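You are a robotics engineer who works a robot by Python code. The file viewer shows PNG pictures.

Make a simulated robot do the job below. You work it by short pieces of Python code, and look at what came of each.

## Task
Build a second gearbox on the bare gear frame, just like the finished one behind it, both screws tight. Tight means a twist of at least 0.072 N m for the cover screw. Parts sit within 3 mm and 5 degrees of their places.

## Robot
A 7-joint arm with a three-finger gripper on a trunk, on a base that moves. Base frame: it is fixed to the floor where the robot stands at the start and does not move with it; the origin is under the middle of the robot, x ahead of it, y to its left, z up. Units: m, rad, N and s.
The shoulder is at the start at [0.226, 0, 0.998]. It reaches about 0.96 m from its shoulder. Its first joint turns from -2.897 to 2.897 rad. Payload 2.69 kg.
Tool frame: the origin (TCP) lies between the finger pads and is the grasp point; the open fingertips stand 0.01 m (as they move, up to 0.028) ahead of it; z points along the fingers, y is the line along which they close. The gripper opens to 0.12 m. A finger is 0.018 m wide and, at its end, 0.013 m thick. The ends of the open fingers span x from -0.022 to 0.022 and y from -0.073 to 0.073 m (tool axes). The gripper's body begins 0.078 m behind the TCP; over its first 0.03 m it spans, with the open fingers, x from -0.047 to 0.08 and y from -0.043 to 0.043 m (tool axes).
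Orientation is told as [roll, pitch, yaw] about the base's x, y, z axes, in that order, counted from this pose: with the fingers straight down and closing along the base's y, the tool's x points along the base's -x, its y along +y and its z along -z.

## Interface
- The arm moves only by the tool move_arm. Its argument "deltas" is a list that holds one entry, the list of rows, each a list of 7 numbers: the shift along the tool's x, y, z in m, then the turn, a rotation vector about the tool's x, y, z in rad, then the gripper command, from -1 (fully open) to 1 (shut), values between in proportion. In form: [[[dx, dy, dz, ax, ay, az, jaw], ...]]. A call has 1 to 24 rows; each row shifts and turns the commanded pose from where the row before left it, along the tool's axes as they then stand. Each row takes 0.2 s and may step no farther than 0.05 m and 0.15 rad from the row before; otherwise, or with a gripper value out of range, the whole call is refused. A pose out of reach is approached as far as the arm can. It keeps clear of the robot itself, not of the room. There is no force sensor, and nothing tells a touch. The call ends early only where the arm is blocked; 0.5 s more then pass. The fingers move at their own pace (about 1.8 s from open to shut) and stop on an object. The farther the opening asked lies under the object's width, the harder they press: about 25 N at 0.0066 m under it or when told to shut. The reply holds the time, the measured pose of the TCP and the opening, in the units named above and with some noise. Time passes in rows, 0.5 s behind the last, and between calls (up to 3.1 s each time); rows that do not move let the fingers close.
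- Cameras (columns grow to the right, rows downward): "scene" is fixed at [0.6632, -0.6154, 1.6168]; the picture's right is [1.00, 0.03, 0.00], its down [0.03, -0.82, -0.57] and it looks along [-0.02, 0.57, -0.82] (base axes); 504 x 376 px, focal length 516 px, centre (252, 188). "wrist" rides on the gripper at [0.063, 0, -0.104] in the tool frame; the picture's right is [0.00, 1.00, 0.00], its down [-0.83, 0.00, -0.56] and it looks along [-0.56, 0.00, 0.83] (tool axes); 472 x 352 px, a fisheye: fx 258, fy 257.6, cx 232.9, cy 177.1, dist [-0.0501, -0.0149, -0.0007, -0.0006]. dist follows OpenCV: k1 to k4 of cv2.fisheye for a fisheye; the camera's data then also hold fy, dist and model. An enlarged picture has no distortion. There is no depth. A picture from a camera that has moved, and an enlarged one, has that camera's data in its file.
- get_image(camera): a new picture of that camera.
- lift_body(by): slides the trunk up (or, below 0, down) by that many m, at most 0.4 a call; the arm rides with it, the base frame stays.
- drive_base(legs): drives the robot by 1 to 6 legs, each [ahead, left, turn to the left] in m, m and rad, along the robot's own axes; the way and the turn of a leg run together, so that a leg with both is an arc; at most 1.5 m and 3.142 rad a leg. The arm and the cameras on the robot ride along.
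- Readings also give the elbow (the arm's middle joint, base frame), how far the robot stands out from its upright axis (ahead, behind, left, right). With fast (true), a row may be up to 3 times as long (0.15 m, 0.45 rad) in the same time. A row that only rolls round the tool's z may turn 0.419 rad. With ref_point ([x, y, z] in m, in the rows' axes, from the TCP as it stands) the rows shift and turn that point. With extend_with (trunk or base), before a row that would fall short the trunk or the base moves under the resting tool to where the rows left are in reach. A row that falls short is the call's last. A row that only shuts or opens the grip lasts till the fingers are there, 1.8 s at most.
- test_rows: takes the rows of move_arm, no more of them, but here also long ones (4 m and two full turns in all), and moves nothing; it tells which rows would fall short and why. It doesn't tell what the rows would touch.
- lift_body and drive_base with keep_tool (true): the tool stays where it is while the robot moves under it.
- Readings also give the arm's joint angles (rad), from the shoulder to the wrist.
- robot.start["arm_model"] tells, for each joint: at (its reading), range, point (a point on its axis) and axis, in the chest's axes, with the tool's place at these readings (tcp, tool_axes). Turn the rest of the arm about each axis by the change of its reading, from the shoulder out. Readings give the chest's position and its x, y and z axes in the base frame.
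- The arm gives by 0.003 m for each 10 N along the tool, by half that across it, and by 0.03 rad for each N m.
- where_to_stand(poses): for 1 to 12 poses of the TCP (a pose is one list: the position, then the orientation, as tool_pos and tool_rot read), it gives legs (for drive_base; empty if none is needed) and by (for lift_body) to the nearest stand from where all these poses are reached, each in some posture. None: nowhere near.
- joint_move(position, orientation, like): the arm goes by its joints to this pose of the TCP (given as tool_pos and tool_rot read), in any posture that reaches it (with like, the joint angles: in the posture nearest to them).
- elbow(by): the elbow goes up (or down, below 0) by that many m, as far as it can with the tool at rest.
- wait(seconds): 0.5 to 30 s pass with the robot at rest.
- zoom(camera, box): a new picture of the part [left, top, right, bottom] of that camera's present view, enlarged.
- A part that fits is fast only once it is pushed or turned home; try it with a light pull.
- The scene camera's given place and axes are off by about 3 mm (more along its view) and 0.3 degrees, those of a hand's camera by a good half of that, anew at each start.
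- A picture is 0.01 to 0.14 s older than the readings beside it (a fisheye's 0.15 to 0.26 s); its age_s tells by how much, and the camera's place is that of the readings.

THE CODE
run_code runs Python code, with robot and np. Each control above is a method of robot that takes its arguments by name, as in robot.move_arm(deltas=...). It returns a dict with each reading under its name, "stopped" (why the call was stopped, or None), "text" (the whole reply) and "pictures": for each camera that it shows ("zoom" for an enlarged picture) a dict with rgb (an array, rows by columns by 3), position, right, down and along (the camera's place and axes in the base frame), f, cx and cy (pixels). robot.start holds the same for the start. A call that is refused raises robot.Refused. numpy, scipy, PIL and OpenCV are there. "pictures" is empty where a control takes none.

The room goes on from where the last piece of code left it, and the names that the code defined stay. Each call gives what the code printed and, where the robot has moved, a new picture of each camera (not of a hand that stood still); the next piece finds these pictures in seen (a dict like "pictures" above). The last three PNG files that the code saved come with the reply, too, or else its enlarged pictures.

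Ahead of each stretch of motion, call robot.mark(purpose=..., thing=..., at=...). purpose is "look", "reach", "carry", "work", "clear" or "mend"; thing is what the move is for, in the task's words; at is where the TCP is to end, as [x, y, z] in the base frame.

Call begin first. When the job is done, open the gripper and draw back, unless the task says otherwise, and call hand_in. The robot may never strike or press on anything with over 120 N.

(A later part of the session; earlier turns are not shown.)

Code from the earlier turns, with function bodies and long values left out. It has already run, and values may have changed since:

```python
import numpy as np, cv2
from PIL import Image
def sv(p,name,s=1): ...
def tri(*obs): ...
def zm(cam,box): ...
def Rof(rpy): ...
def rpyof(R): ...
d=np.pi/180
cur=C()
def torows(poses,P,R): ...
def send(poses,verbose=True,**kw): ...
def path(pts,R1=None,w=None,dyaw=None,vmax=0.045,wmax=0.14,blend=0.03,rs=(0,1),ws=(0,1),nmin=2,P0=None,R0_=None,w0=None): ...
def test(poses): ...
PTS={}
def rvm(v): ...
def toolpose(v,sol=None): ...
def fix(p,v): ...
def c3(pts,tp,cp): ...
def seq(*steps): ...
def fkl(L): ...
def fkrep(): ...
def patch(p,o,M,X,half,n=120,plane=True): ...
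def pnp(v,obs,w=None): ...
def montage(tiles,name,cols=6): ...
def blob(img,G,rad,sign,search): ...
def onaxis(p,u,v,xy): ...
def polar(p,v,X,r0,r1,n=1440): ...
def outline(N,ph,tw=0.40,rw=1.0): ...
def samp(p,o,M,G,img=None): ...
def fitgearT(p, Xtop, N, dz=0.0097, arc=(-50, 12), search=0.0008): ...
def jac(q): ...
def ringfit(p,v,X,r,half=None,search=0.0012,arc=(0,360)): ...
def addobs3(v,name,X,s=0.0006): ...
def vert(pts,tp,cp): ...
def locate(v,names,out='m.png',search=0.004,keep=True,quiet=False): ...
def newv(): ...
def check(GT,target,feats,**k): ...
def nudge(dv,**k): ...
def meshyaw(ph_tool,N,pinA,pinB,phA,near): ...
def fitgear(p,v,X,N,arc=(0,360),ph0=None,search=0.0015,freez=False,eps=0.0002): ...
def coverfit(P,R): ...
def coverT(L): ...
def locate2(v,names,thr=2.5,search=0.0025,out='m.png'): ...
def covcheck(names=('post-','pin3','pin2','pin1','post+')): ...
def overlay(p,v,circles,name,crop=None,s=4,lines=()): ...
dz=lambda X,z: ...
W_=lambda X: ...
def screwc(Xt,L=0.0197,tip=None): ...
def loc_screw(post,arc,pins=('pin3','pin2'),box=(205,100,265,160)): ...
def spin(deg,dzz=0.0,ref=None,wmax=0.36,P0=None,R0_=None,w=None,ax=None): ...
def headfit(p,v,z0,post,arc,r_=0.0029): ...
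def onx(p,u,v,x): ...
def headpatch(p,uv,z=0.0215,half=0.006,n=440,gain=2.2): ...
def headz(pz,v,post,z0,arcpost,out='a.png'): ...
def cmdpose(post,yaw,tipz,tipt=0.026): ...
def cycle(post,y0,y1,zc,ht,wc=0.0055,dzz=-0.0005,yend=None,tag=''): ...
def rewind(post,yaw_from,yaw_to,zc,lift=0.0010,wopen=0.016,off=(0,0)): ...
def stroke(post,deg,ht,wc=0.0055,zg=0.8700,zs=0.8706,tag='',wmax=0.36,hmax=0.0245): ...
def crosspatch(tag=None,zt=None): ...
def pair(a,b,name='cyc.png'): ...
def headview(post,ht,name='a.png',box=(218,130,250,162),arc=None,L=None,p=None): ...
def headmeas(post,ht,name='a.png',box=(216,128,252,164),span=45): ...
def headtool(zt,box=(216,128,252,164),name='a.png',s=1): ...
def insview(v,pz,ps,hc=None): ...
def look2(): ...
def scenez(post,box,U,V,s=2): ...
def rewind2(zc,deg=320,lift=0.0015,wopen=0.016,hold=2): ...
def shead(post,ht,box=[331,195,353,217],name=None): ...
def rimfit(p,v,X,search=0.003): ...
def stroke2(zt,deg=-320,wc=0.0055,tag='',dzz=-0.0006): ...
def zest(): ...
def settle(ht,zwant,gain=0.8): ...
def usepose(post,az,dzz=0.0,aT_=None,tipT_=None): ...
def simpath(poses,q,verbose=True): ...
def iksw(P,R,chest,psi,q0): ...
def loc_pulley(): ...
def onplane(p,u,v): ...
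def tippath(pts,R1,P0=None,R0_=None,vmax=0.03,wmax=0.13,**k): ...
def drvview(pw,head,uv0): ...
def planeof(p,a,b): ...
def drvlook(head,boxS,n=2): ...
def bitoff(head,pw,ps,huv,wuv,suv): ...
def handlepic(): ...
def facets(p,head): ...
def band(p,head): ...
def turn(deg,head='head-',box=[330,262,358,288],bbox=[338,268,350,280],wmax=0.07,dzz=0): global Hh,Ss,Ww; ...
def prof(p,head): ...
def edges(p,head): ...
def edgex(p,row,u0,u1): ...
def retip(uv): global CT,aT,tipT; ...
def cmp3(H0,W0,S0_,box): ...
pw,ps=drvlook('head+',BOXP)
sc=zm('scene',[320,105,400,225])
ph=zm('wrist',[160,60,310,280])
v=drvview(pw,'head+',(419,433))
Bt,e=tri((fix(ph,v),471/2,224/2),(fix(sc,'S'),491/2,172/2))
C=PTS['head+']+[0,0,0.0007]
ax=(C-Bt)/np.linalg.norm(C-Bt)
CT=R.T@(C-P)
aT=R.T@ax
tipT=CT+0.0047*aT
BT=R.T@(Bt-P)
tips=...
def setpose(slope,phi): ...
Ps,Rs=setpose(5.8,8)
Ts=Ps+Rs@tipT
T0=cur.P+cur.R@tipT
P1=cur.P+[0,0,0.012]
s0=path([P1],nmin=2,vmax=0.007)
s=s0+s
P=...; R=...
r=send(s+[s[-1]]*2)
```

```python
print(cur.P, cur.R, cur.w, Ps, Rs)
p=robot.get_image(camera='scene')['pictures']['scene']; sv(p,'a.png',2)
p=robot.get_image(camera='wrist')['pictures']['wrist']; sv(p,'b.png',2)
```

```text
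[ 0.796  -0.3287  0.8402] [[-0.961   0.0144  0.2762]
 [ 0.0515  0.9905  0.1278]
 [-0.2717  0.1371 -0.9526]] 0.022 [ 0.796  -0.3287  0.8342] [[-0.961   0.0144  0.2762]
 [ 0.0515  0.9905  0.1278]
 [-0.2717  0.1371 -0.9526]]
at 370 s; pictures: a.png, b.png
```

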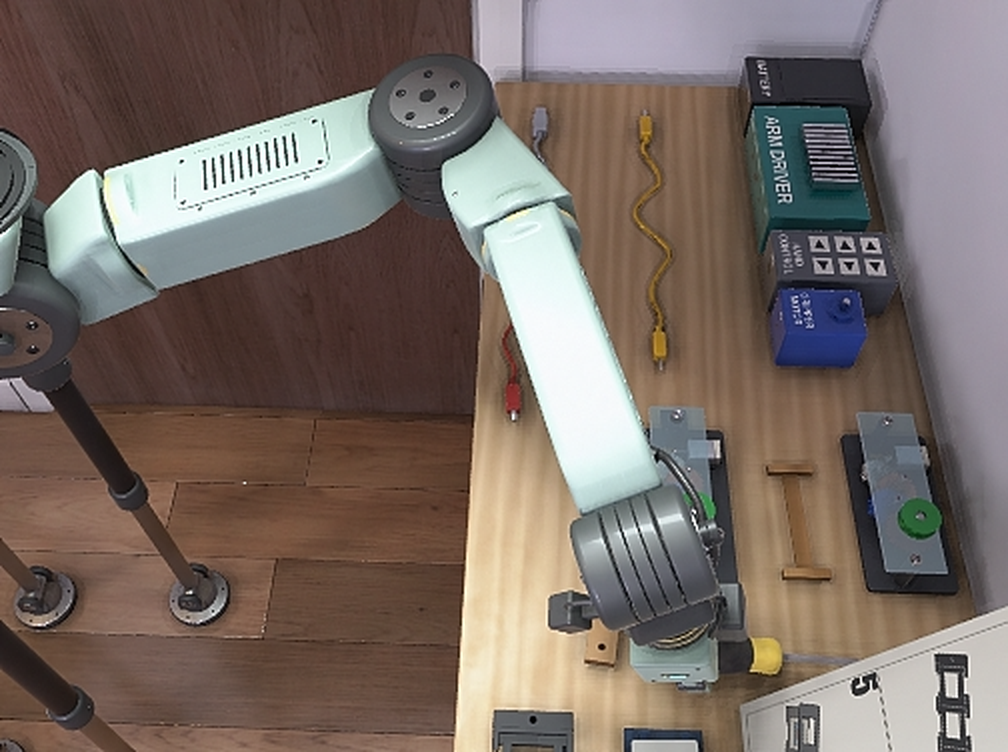

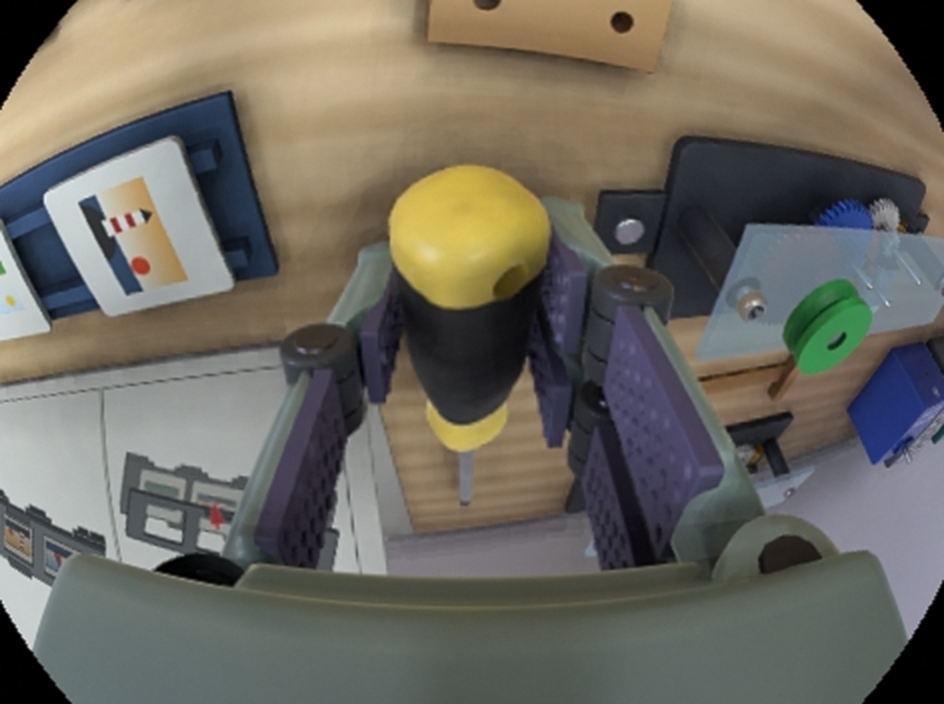

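```python
robot.mark(purpose='carry',thing='screwdriver',at=[0.796,-0.3287,0.8332])
Pd=np.array([0.796,-0.3287,0.8330])
r=send(seq(dict(pts=[Pd],vmax=0.004,nmin=3),('jaw',0.0310),('hold',2),('jaw',0.0345),('hold',3)))
fkrep()
sv(r['pictures']['wrist'],'b.png',2) if r['pictures'] and 'wrist' in r['pictures'] else None
```

```text
t 372.5 cmd [ 0.796  -0.3287  0.833 ] err mm [ 0.6 -0.1  2.7] rot err [ 0.0011  0.0011 -0.0011] open 0.0359 q [-0.358, 1.784, 1.607, 1.646, 1.667, 1.562, 1.894] elbow [0.594, -0.0232, 1.0709] chest [0.1513, -0.1167, 0.9962]
fk [ 0.7966 -0.3279  0.8358] fk-cmd [0.6 0.8 2.8] [-0.0008 -0.0002 -0.0011]
at 373 s; pictures: scene, wrist
```

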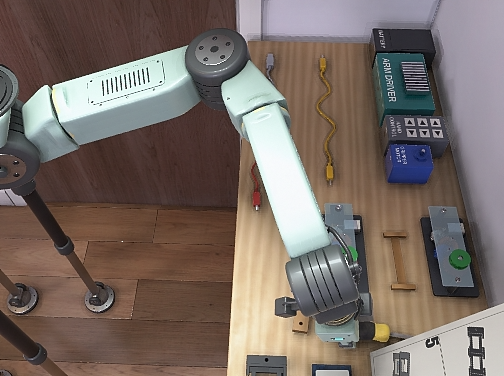

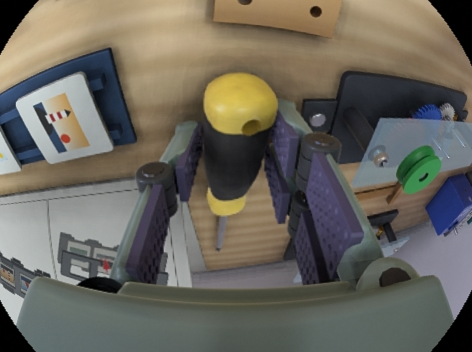

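```python
robot.mark(purpose='clear',thing='screwdriver',at=[0.796,-0.3287,0.8332])
r=send(seq(('jaw',0.0380),('hold',1),('jaw',0.046),('hold',2)))
fkrep()
p=robot.get_image(camera='wrist')['pictures']['wrist']; sv(p,'b.png',2)
```

```text
t 373.9 cmd [ 0.796  -0.3287  0.833 ] err mm [ 0.6 -0.1  2.7] rot err [ 0.0011  0.0011 -0.0011] open 0.0456 q [-0.358, 1.784, 1.607, 1.646, 1.667, 1.562, 1.894] elbow [0.594, -0.0232, 1.0709] chest [0.1513, -0.1167, 0.9962]
fk [ 0.7966 -0.3279  0.8358] fk-cmd [0.6 0.8 2.8] [-0.0008 -0.0002 -0.0011]
at 374 s; pictures: scene, wrist, b.png
```

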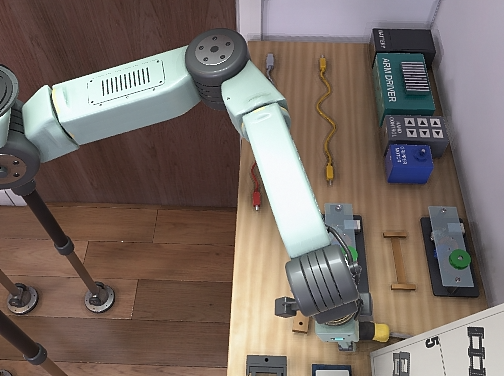

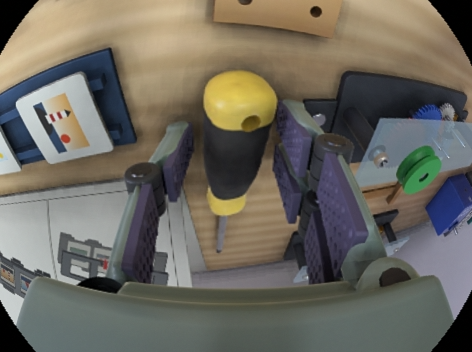

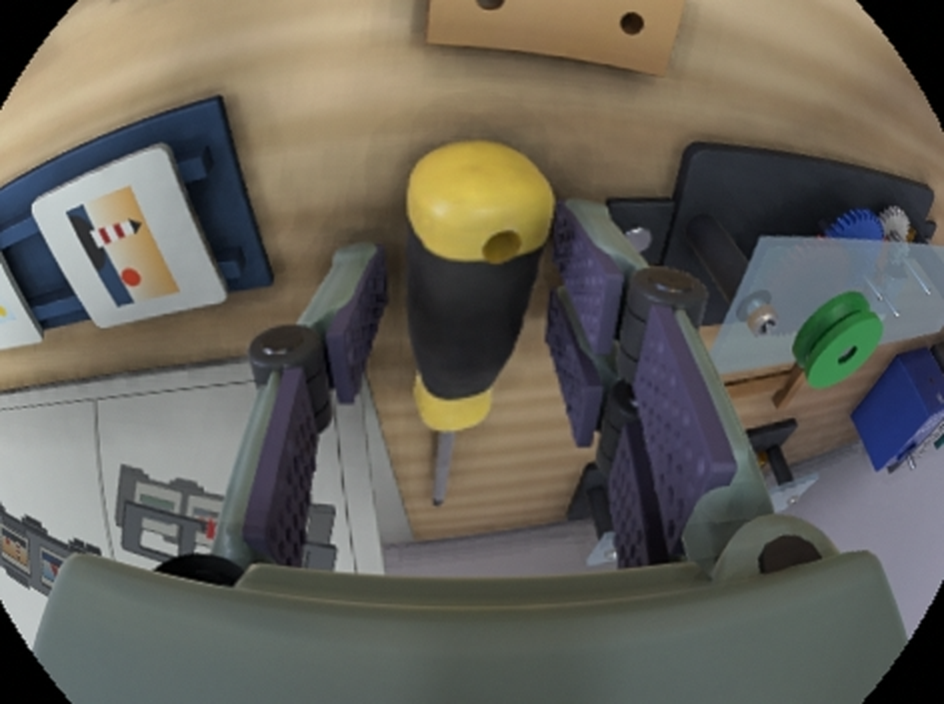

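```python
Pe=np.array([0.66,-0.34,1.00])
robot.mark(purpose='clear',thing='screwdriver',at=Pe.tolist())
P1=cur.P-cur.R[:,2]*0.085
ps=seq(dict(pts=[P1,Pe],w=0.08,ws=(0.35,1),vmax=0.035,blend=0.03))
print(len(ps), robot.test_rows(deltas=[torows(ps,cur.P,cur.R)])['text'][:400])
r=send(ps)
```

```text
9 every row is in reach
t 376.2 cmd [ 0.66 -0.34  1.  ] err mm [ 1.6  0.7 -0.4] rot err [ 0.004   0.0019 -0.0013] open 0.0794 q [-0.422, 2.026, 1.278, 1.868, 1.337, 1.81, 1.689] elbow [0.5551, -0.0167, 1.1613] chest [0.1513, -0.1167, 0.9962]
at 376 s; pictures: scene, wrist
```

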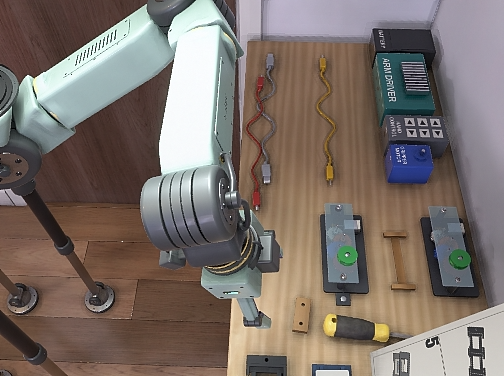

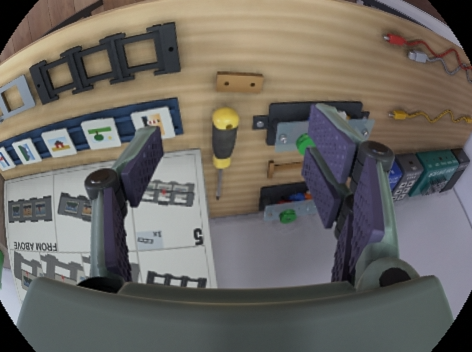

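```python
a=zm('scene',[305,195,385,315]); b=zm('scene',[410,195,490,315])
A=Image.fromarray(a['rgb']);B=Image.fromarray(b['rgb'])
A=A.resize((A.width*2,A.height*2),Image.LANCZOS);B=B.resize((B.width*2,B.height*2),Image.LANCZOS)
im=Image.new('RGB',(A.width+B.width,A.height)); im.paste(A,(0,0)); im.paste(B,(A.width,0)); im.save('a.png')
s0=robot.start['pictures']['scene']['rgb']; s1=robot.get_image(camera='scene')['pictures']['scene']['rgb']
im=Image.fromarray(np.hstack([s0[:,220:],s1[:,220:]])); im=im.resize((im.width*2,im.height*2),Image.LANCZOS); im.save('b.png')
c=zm('wrist',[190,60,390,240]); sv(c,'c.png',2)
```

```text
at 376 s; pictures: b.png, c.png
```

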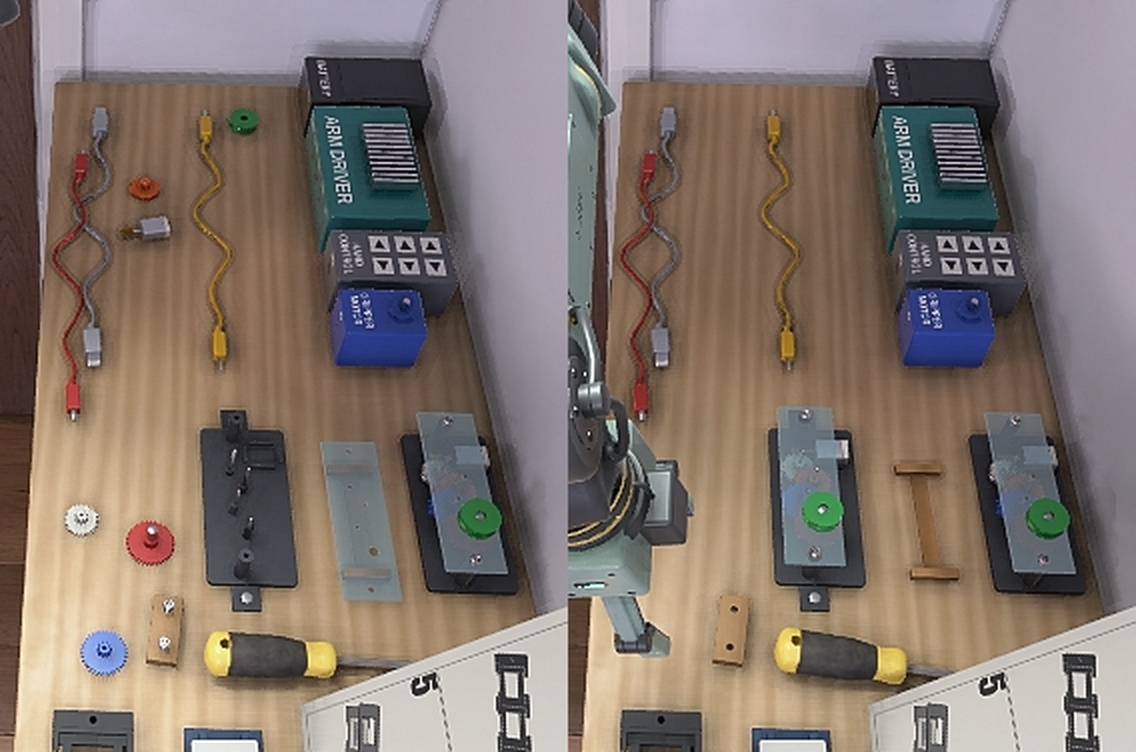

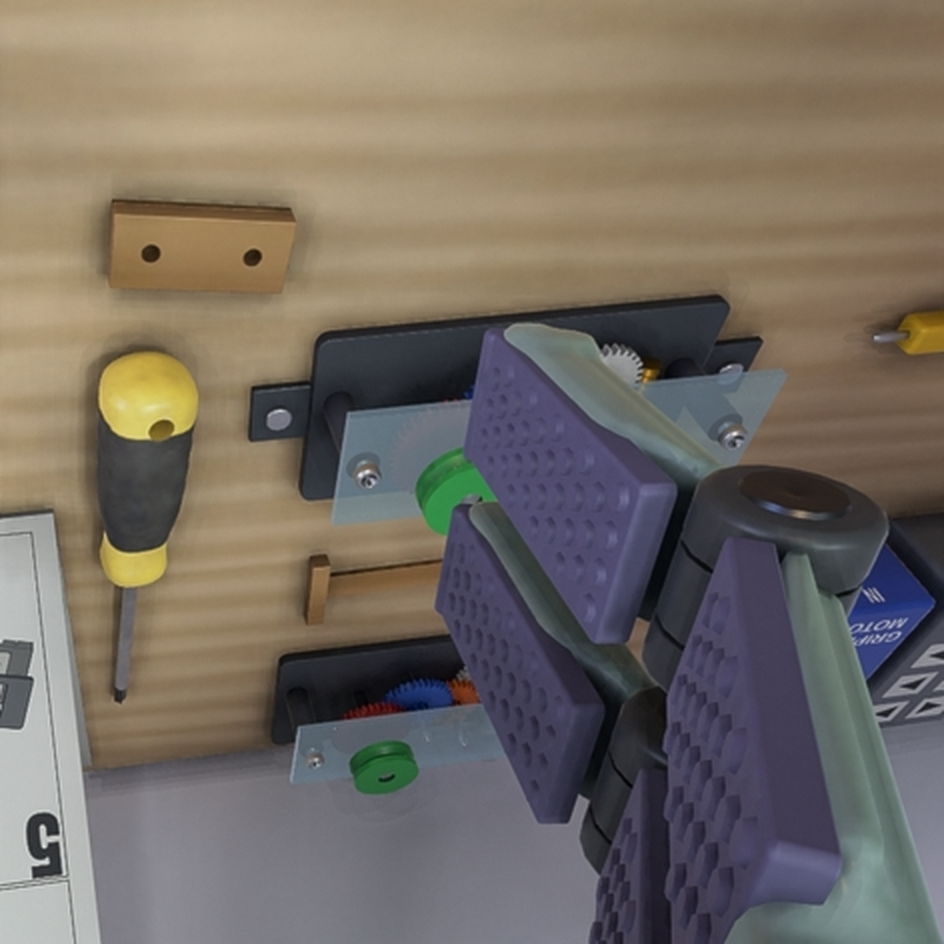

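```python
a=zm('scene',[300,198,390,300]); b=zm('scene',[408,198,498,300])
A=Image.fromarray(a['rgb']);B=Image.fromarray(b['rgb'])
print(A.size)
A=A.resize((int(A.width*1.5),int(A.height*1.5)),Image.LANCZOS);B=B.resize((int(B.width*1.5),int(B.height*1.5)),Image.LANCZOS)
im=Image.new('RGB',(A.width+B.width,A.height)); im.paste(A,(0,0)); im.paste(B,(A.width,0)); im.save('d.png')
```

```text
(504, 376)
at 376 s; pictures: d.png
```

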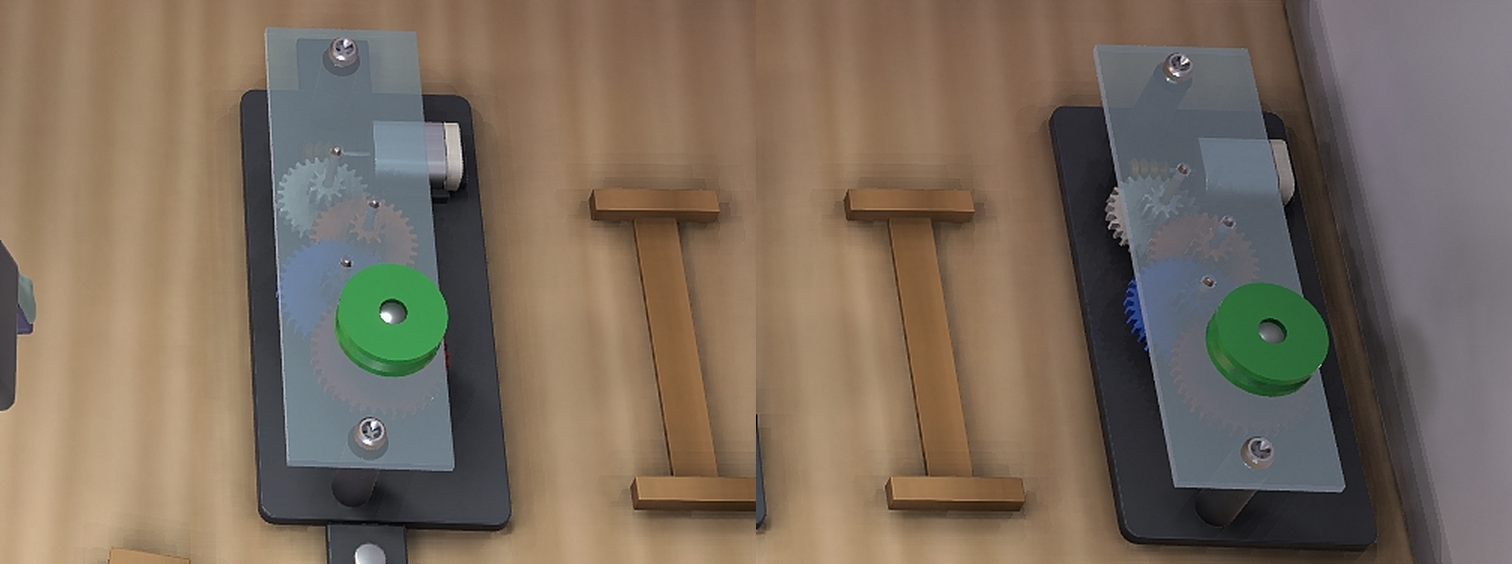

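Request:
hand_in()

```text
Handed in.
```

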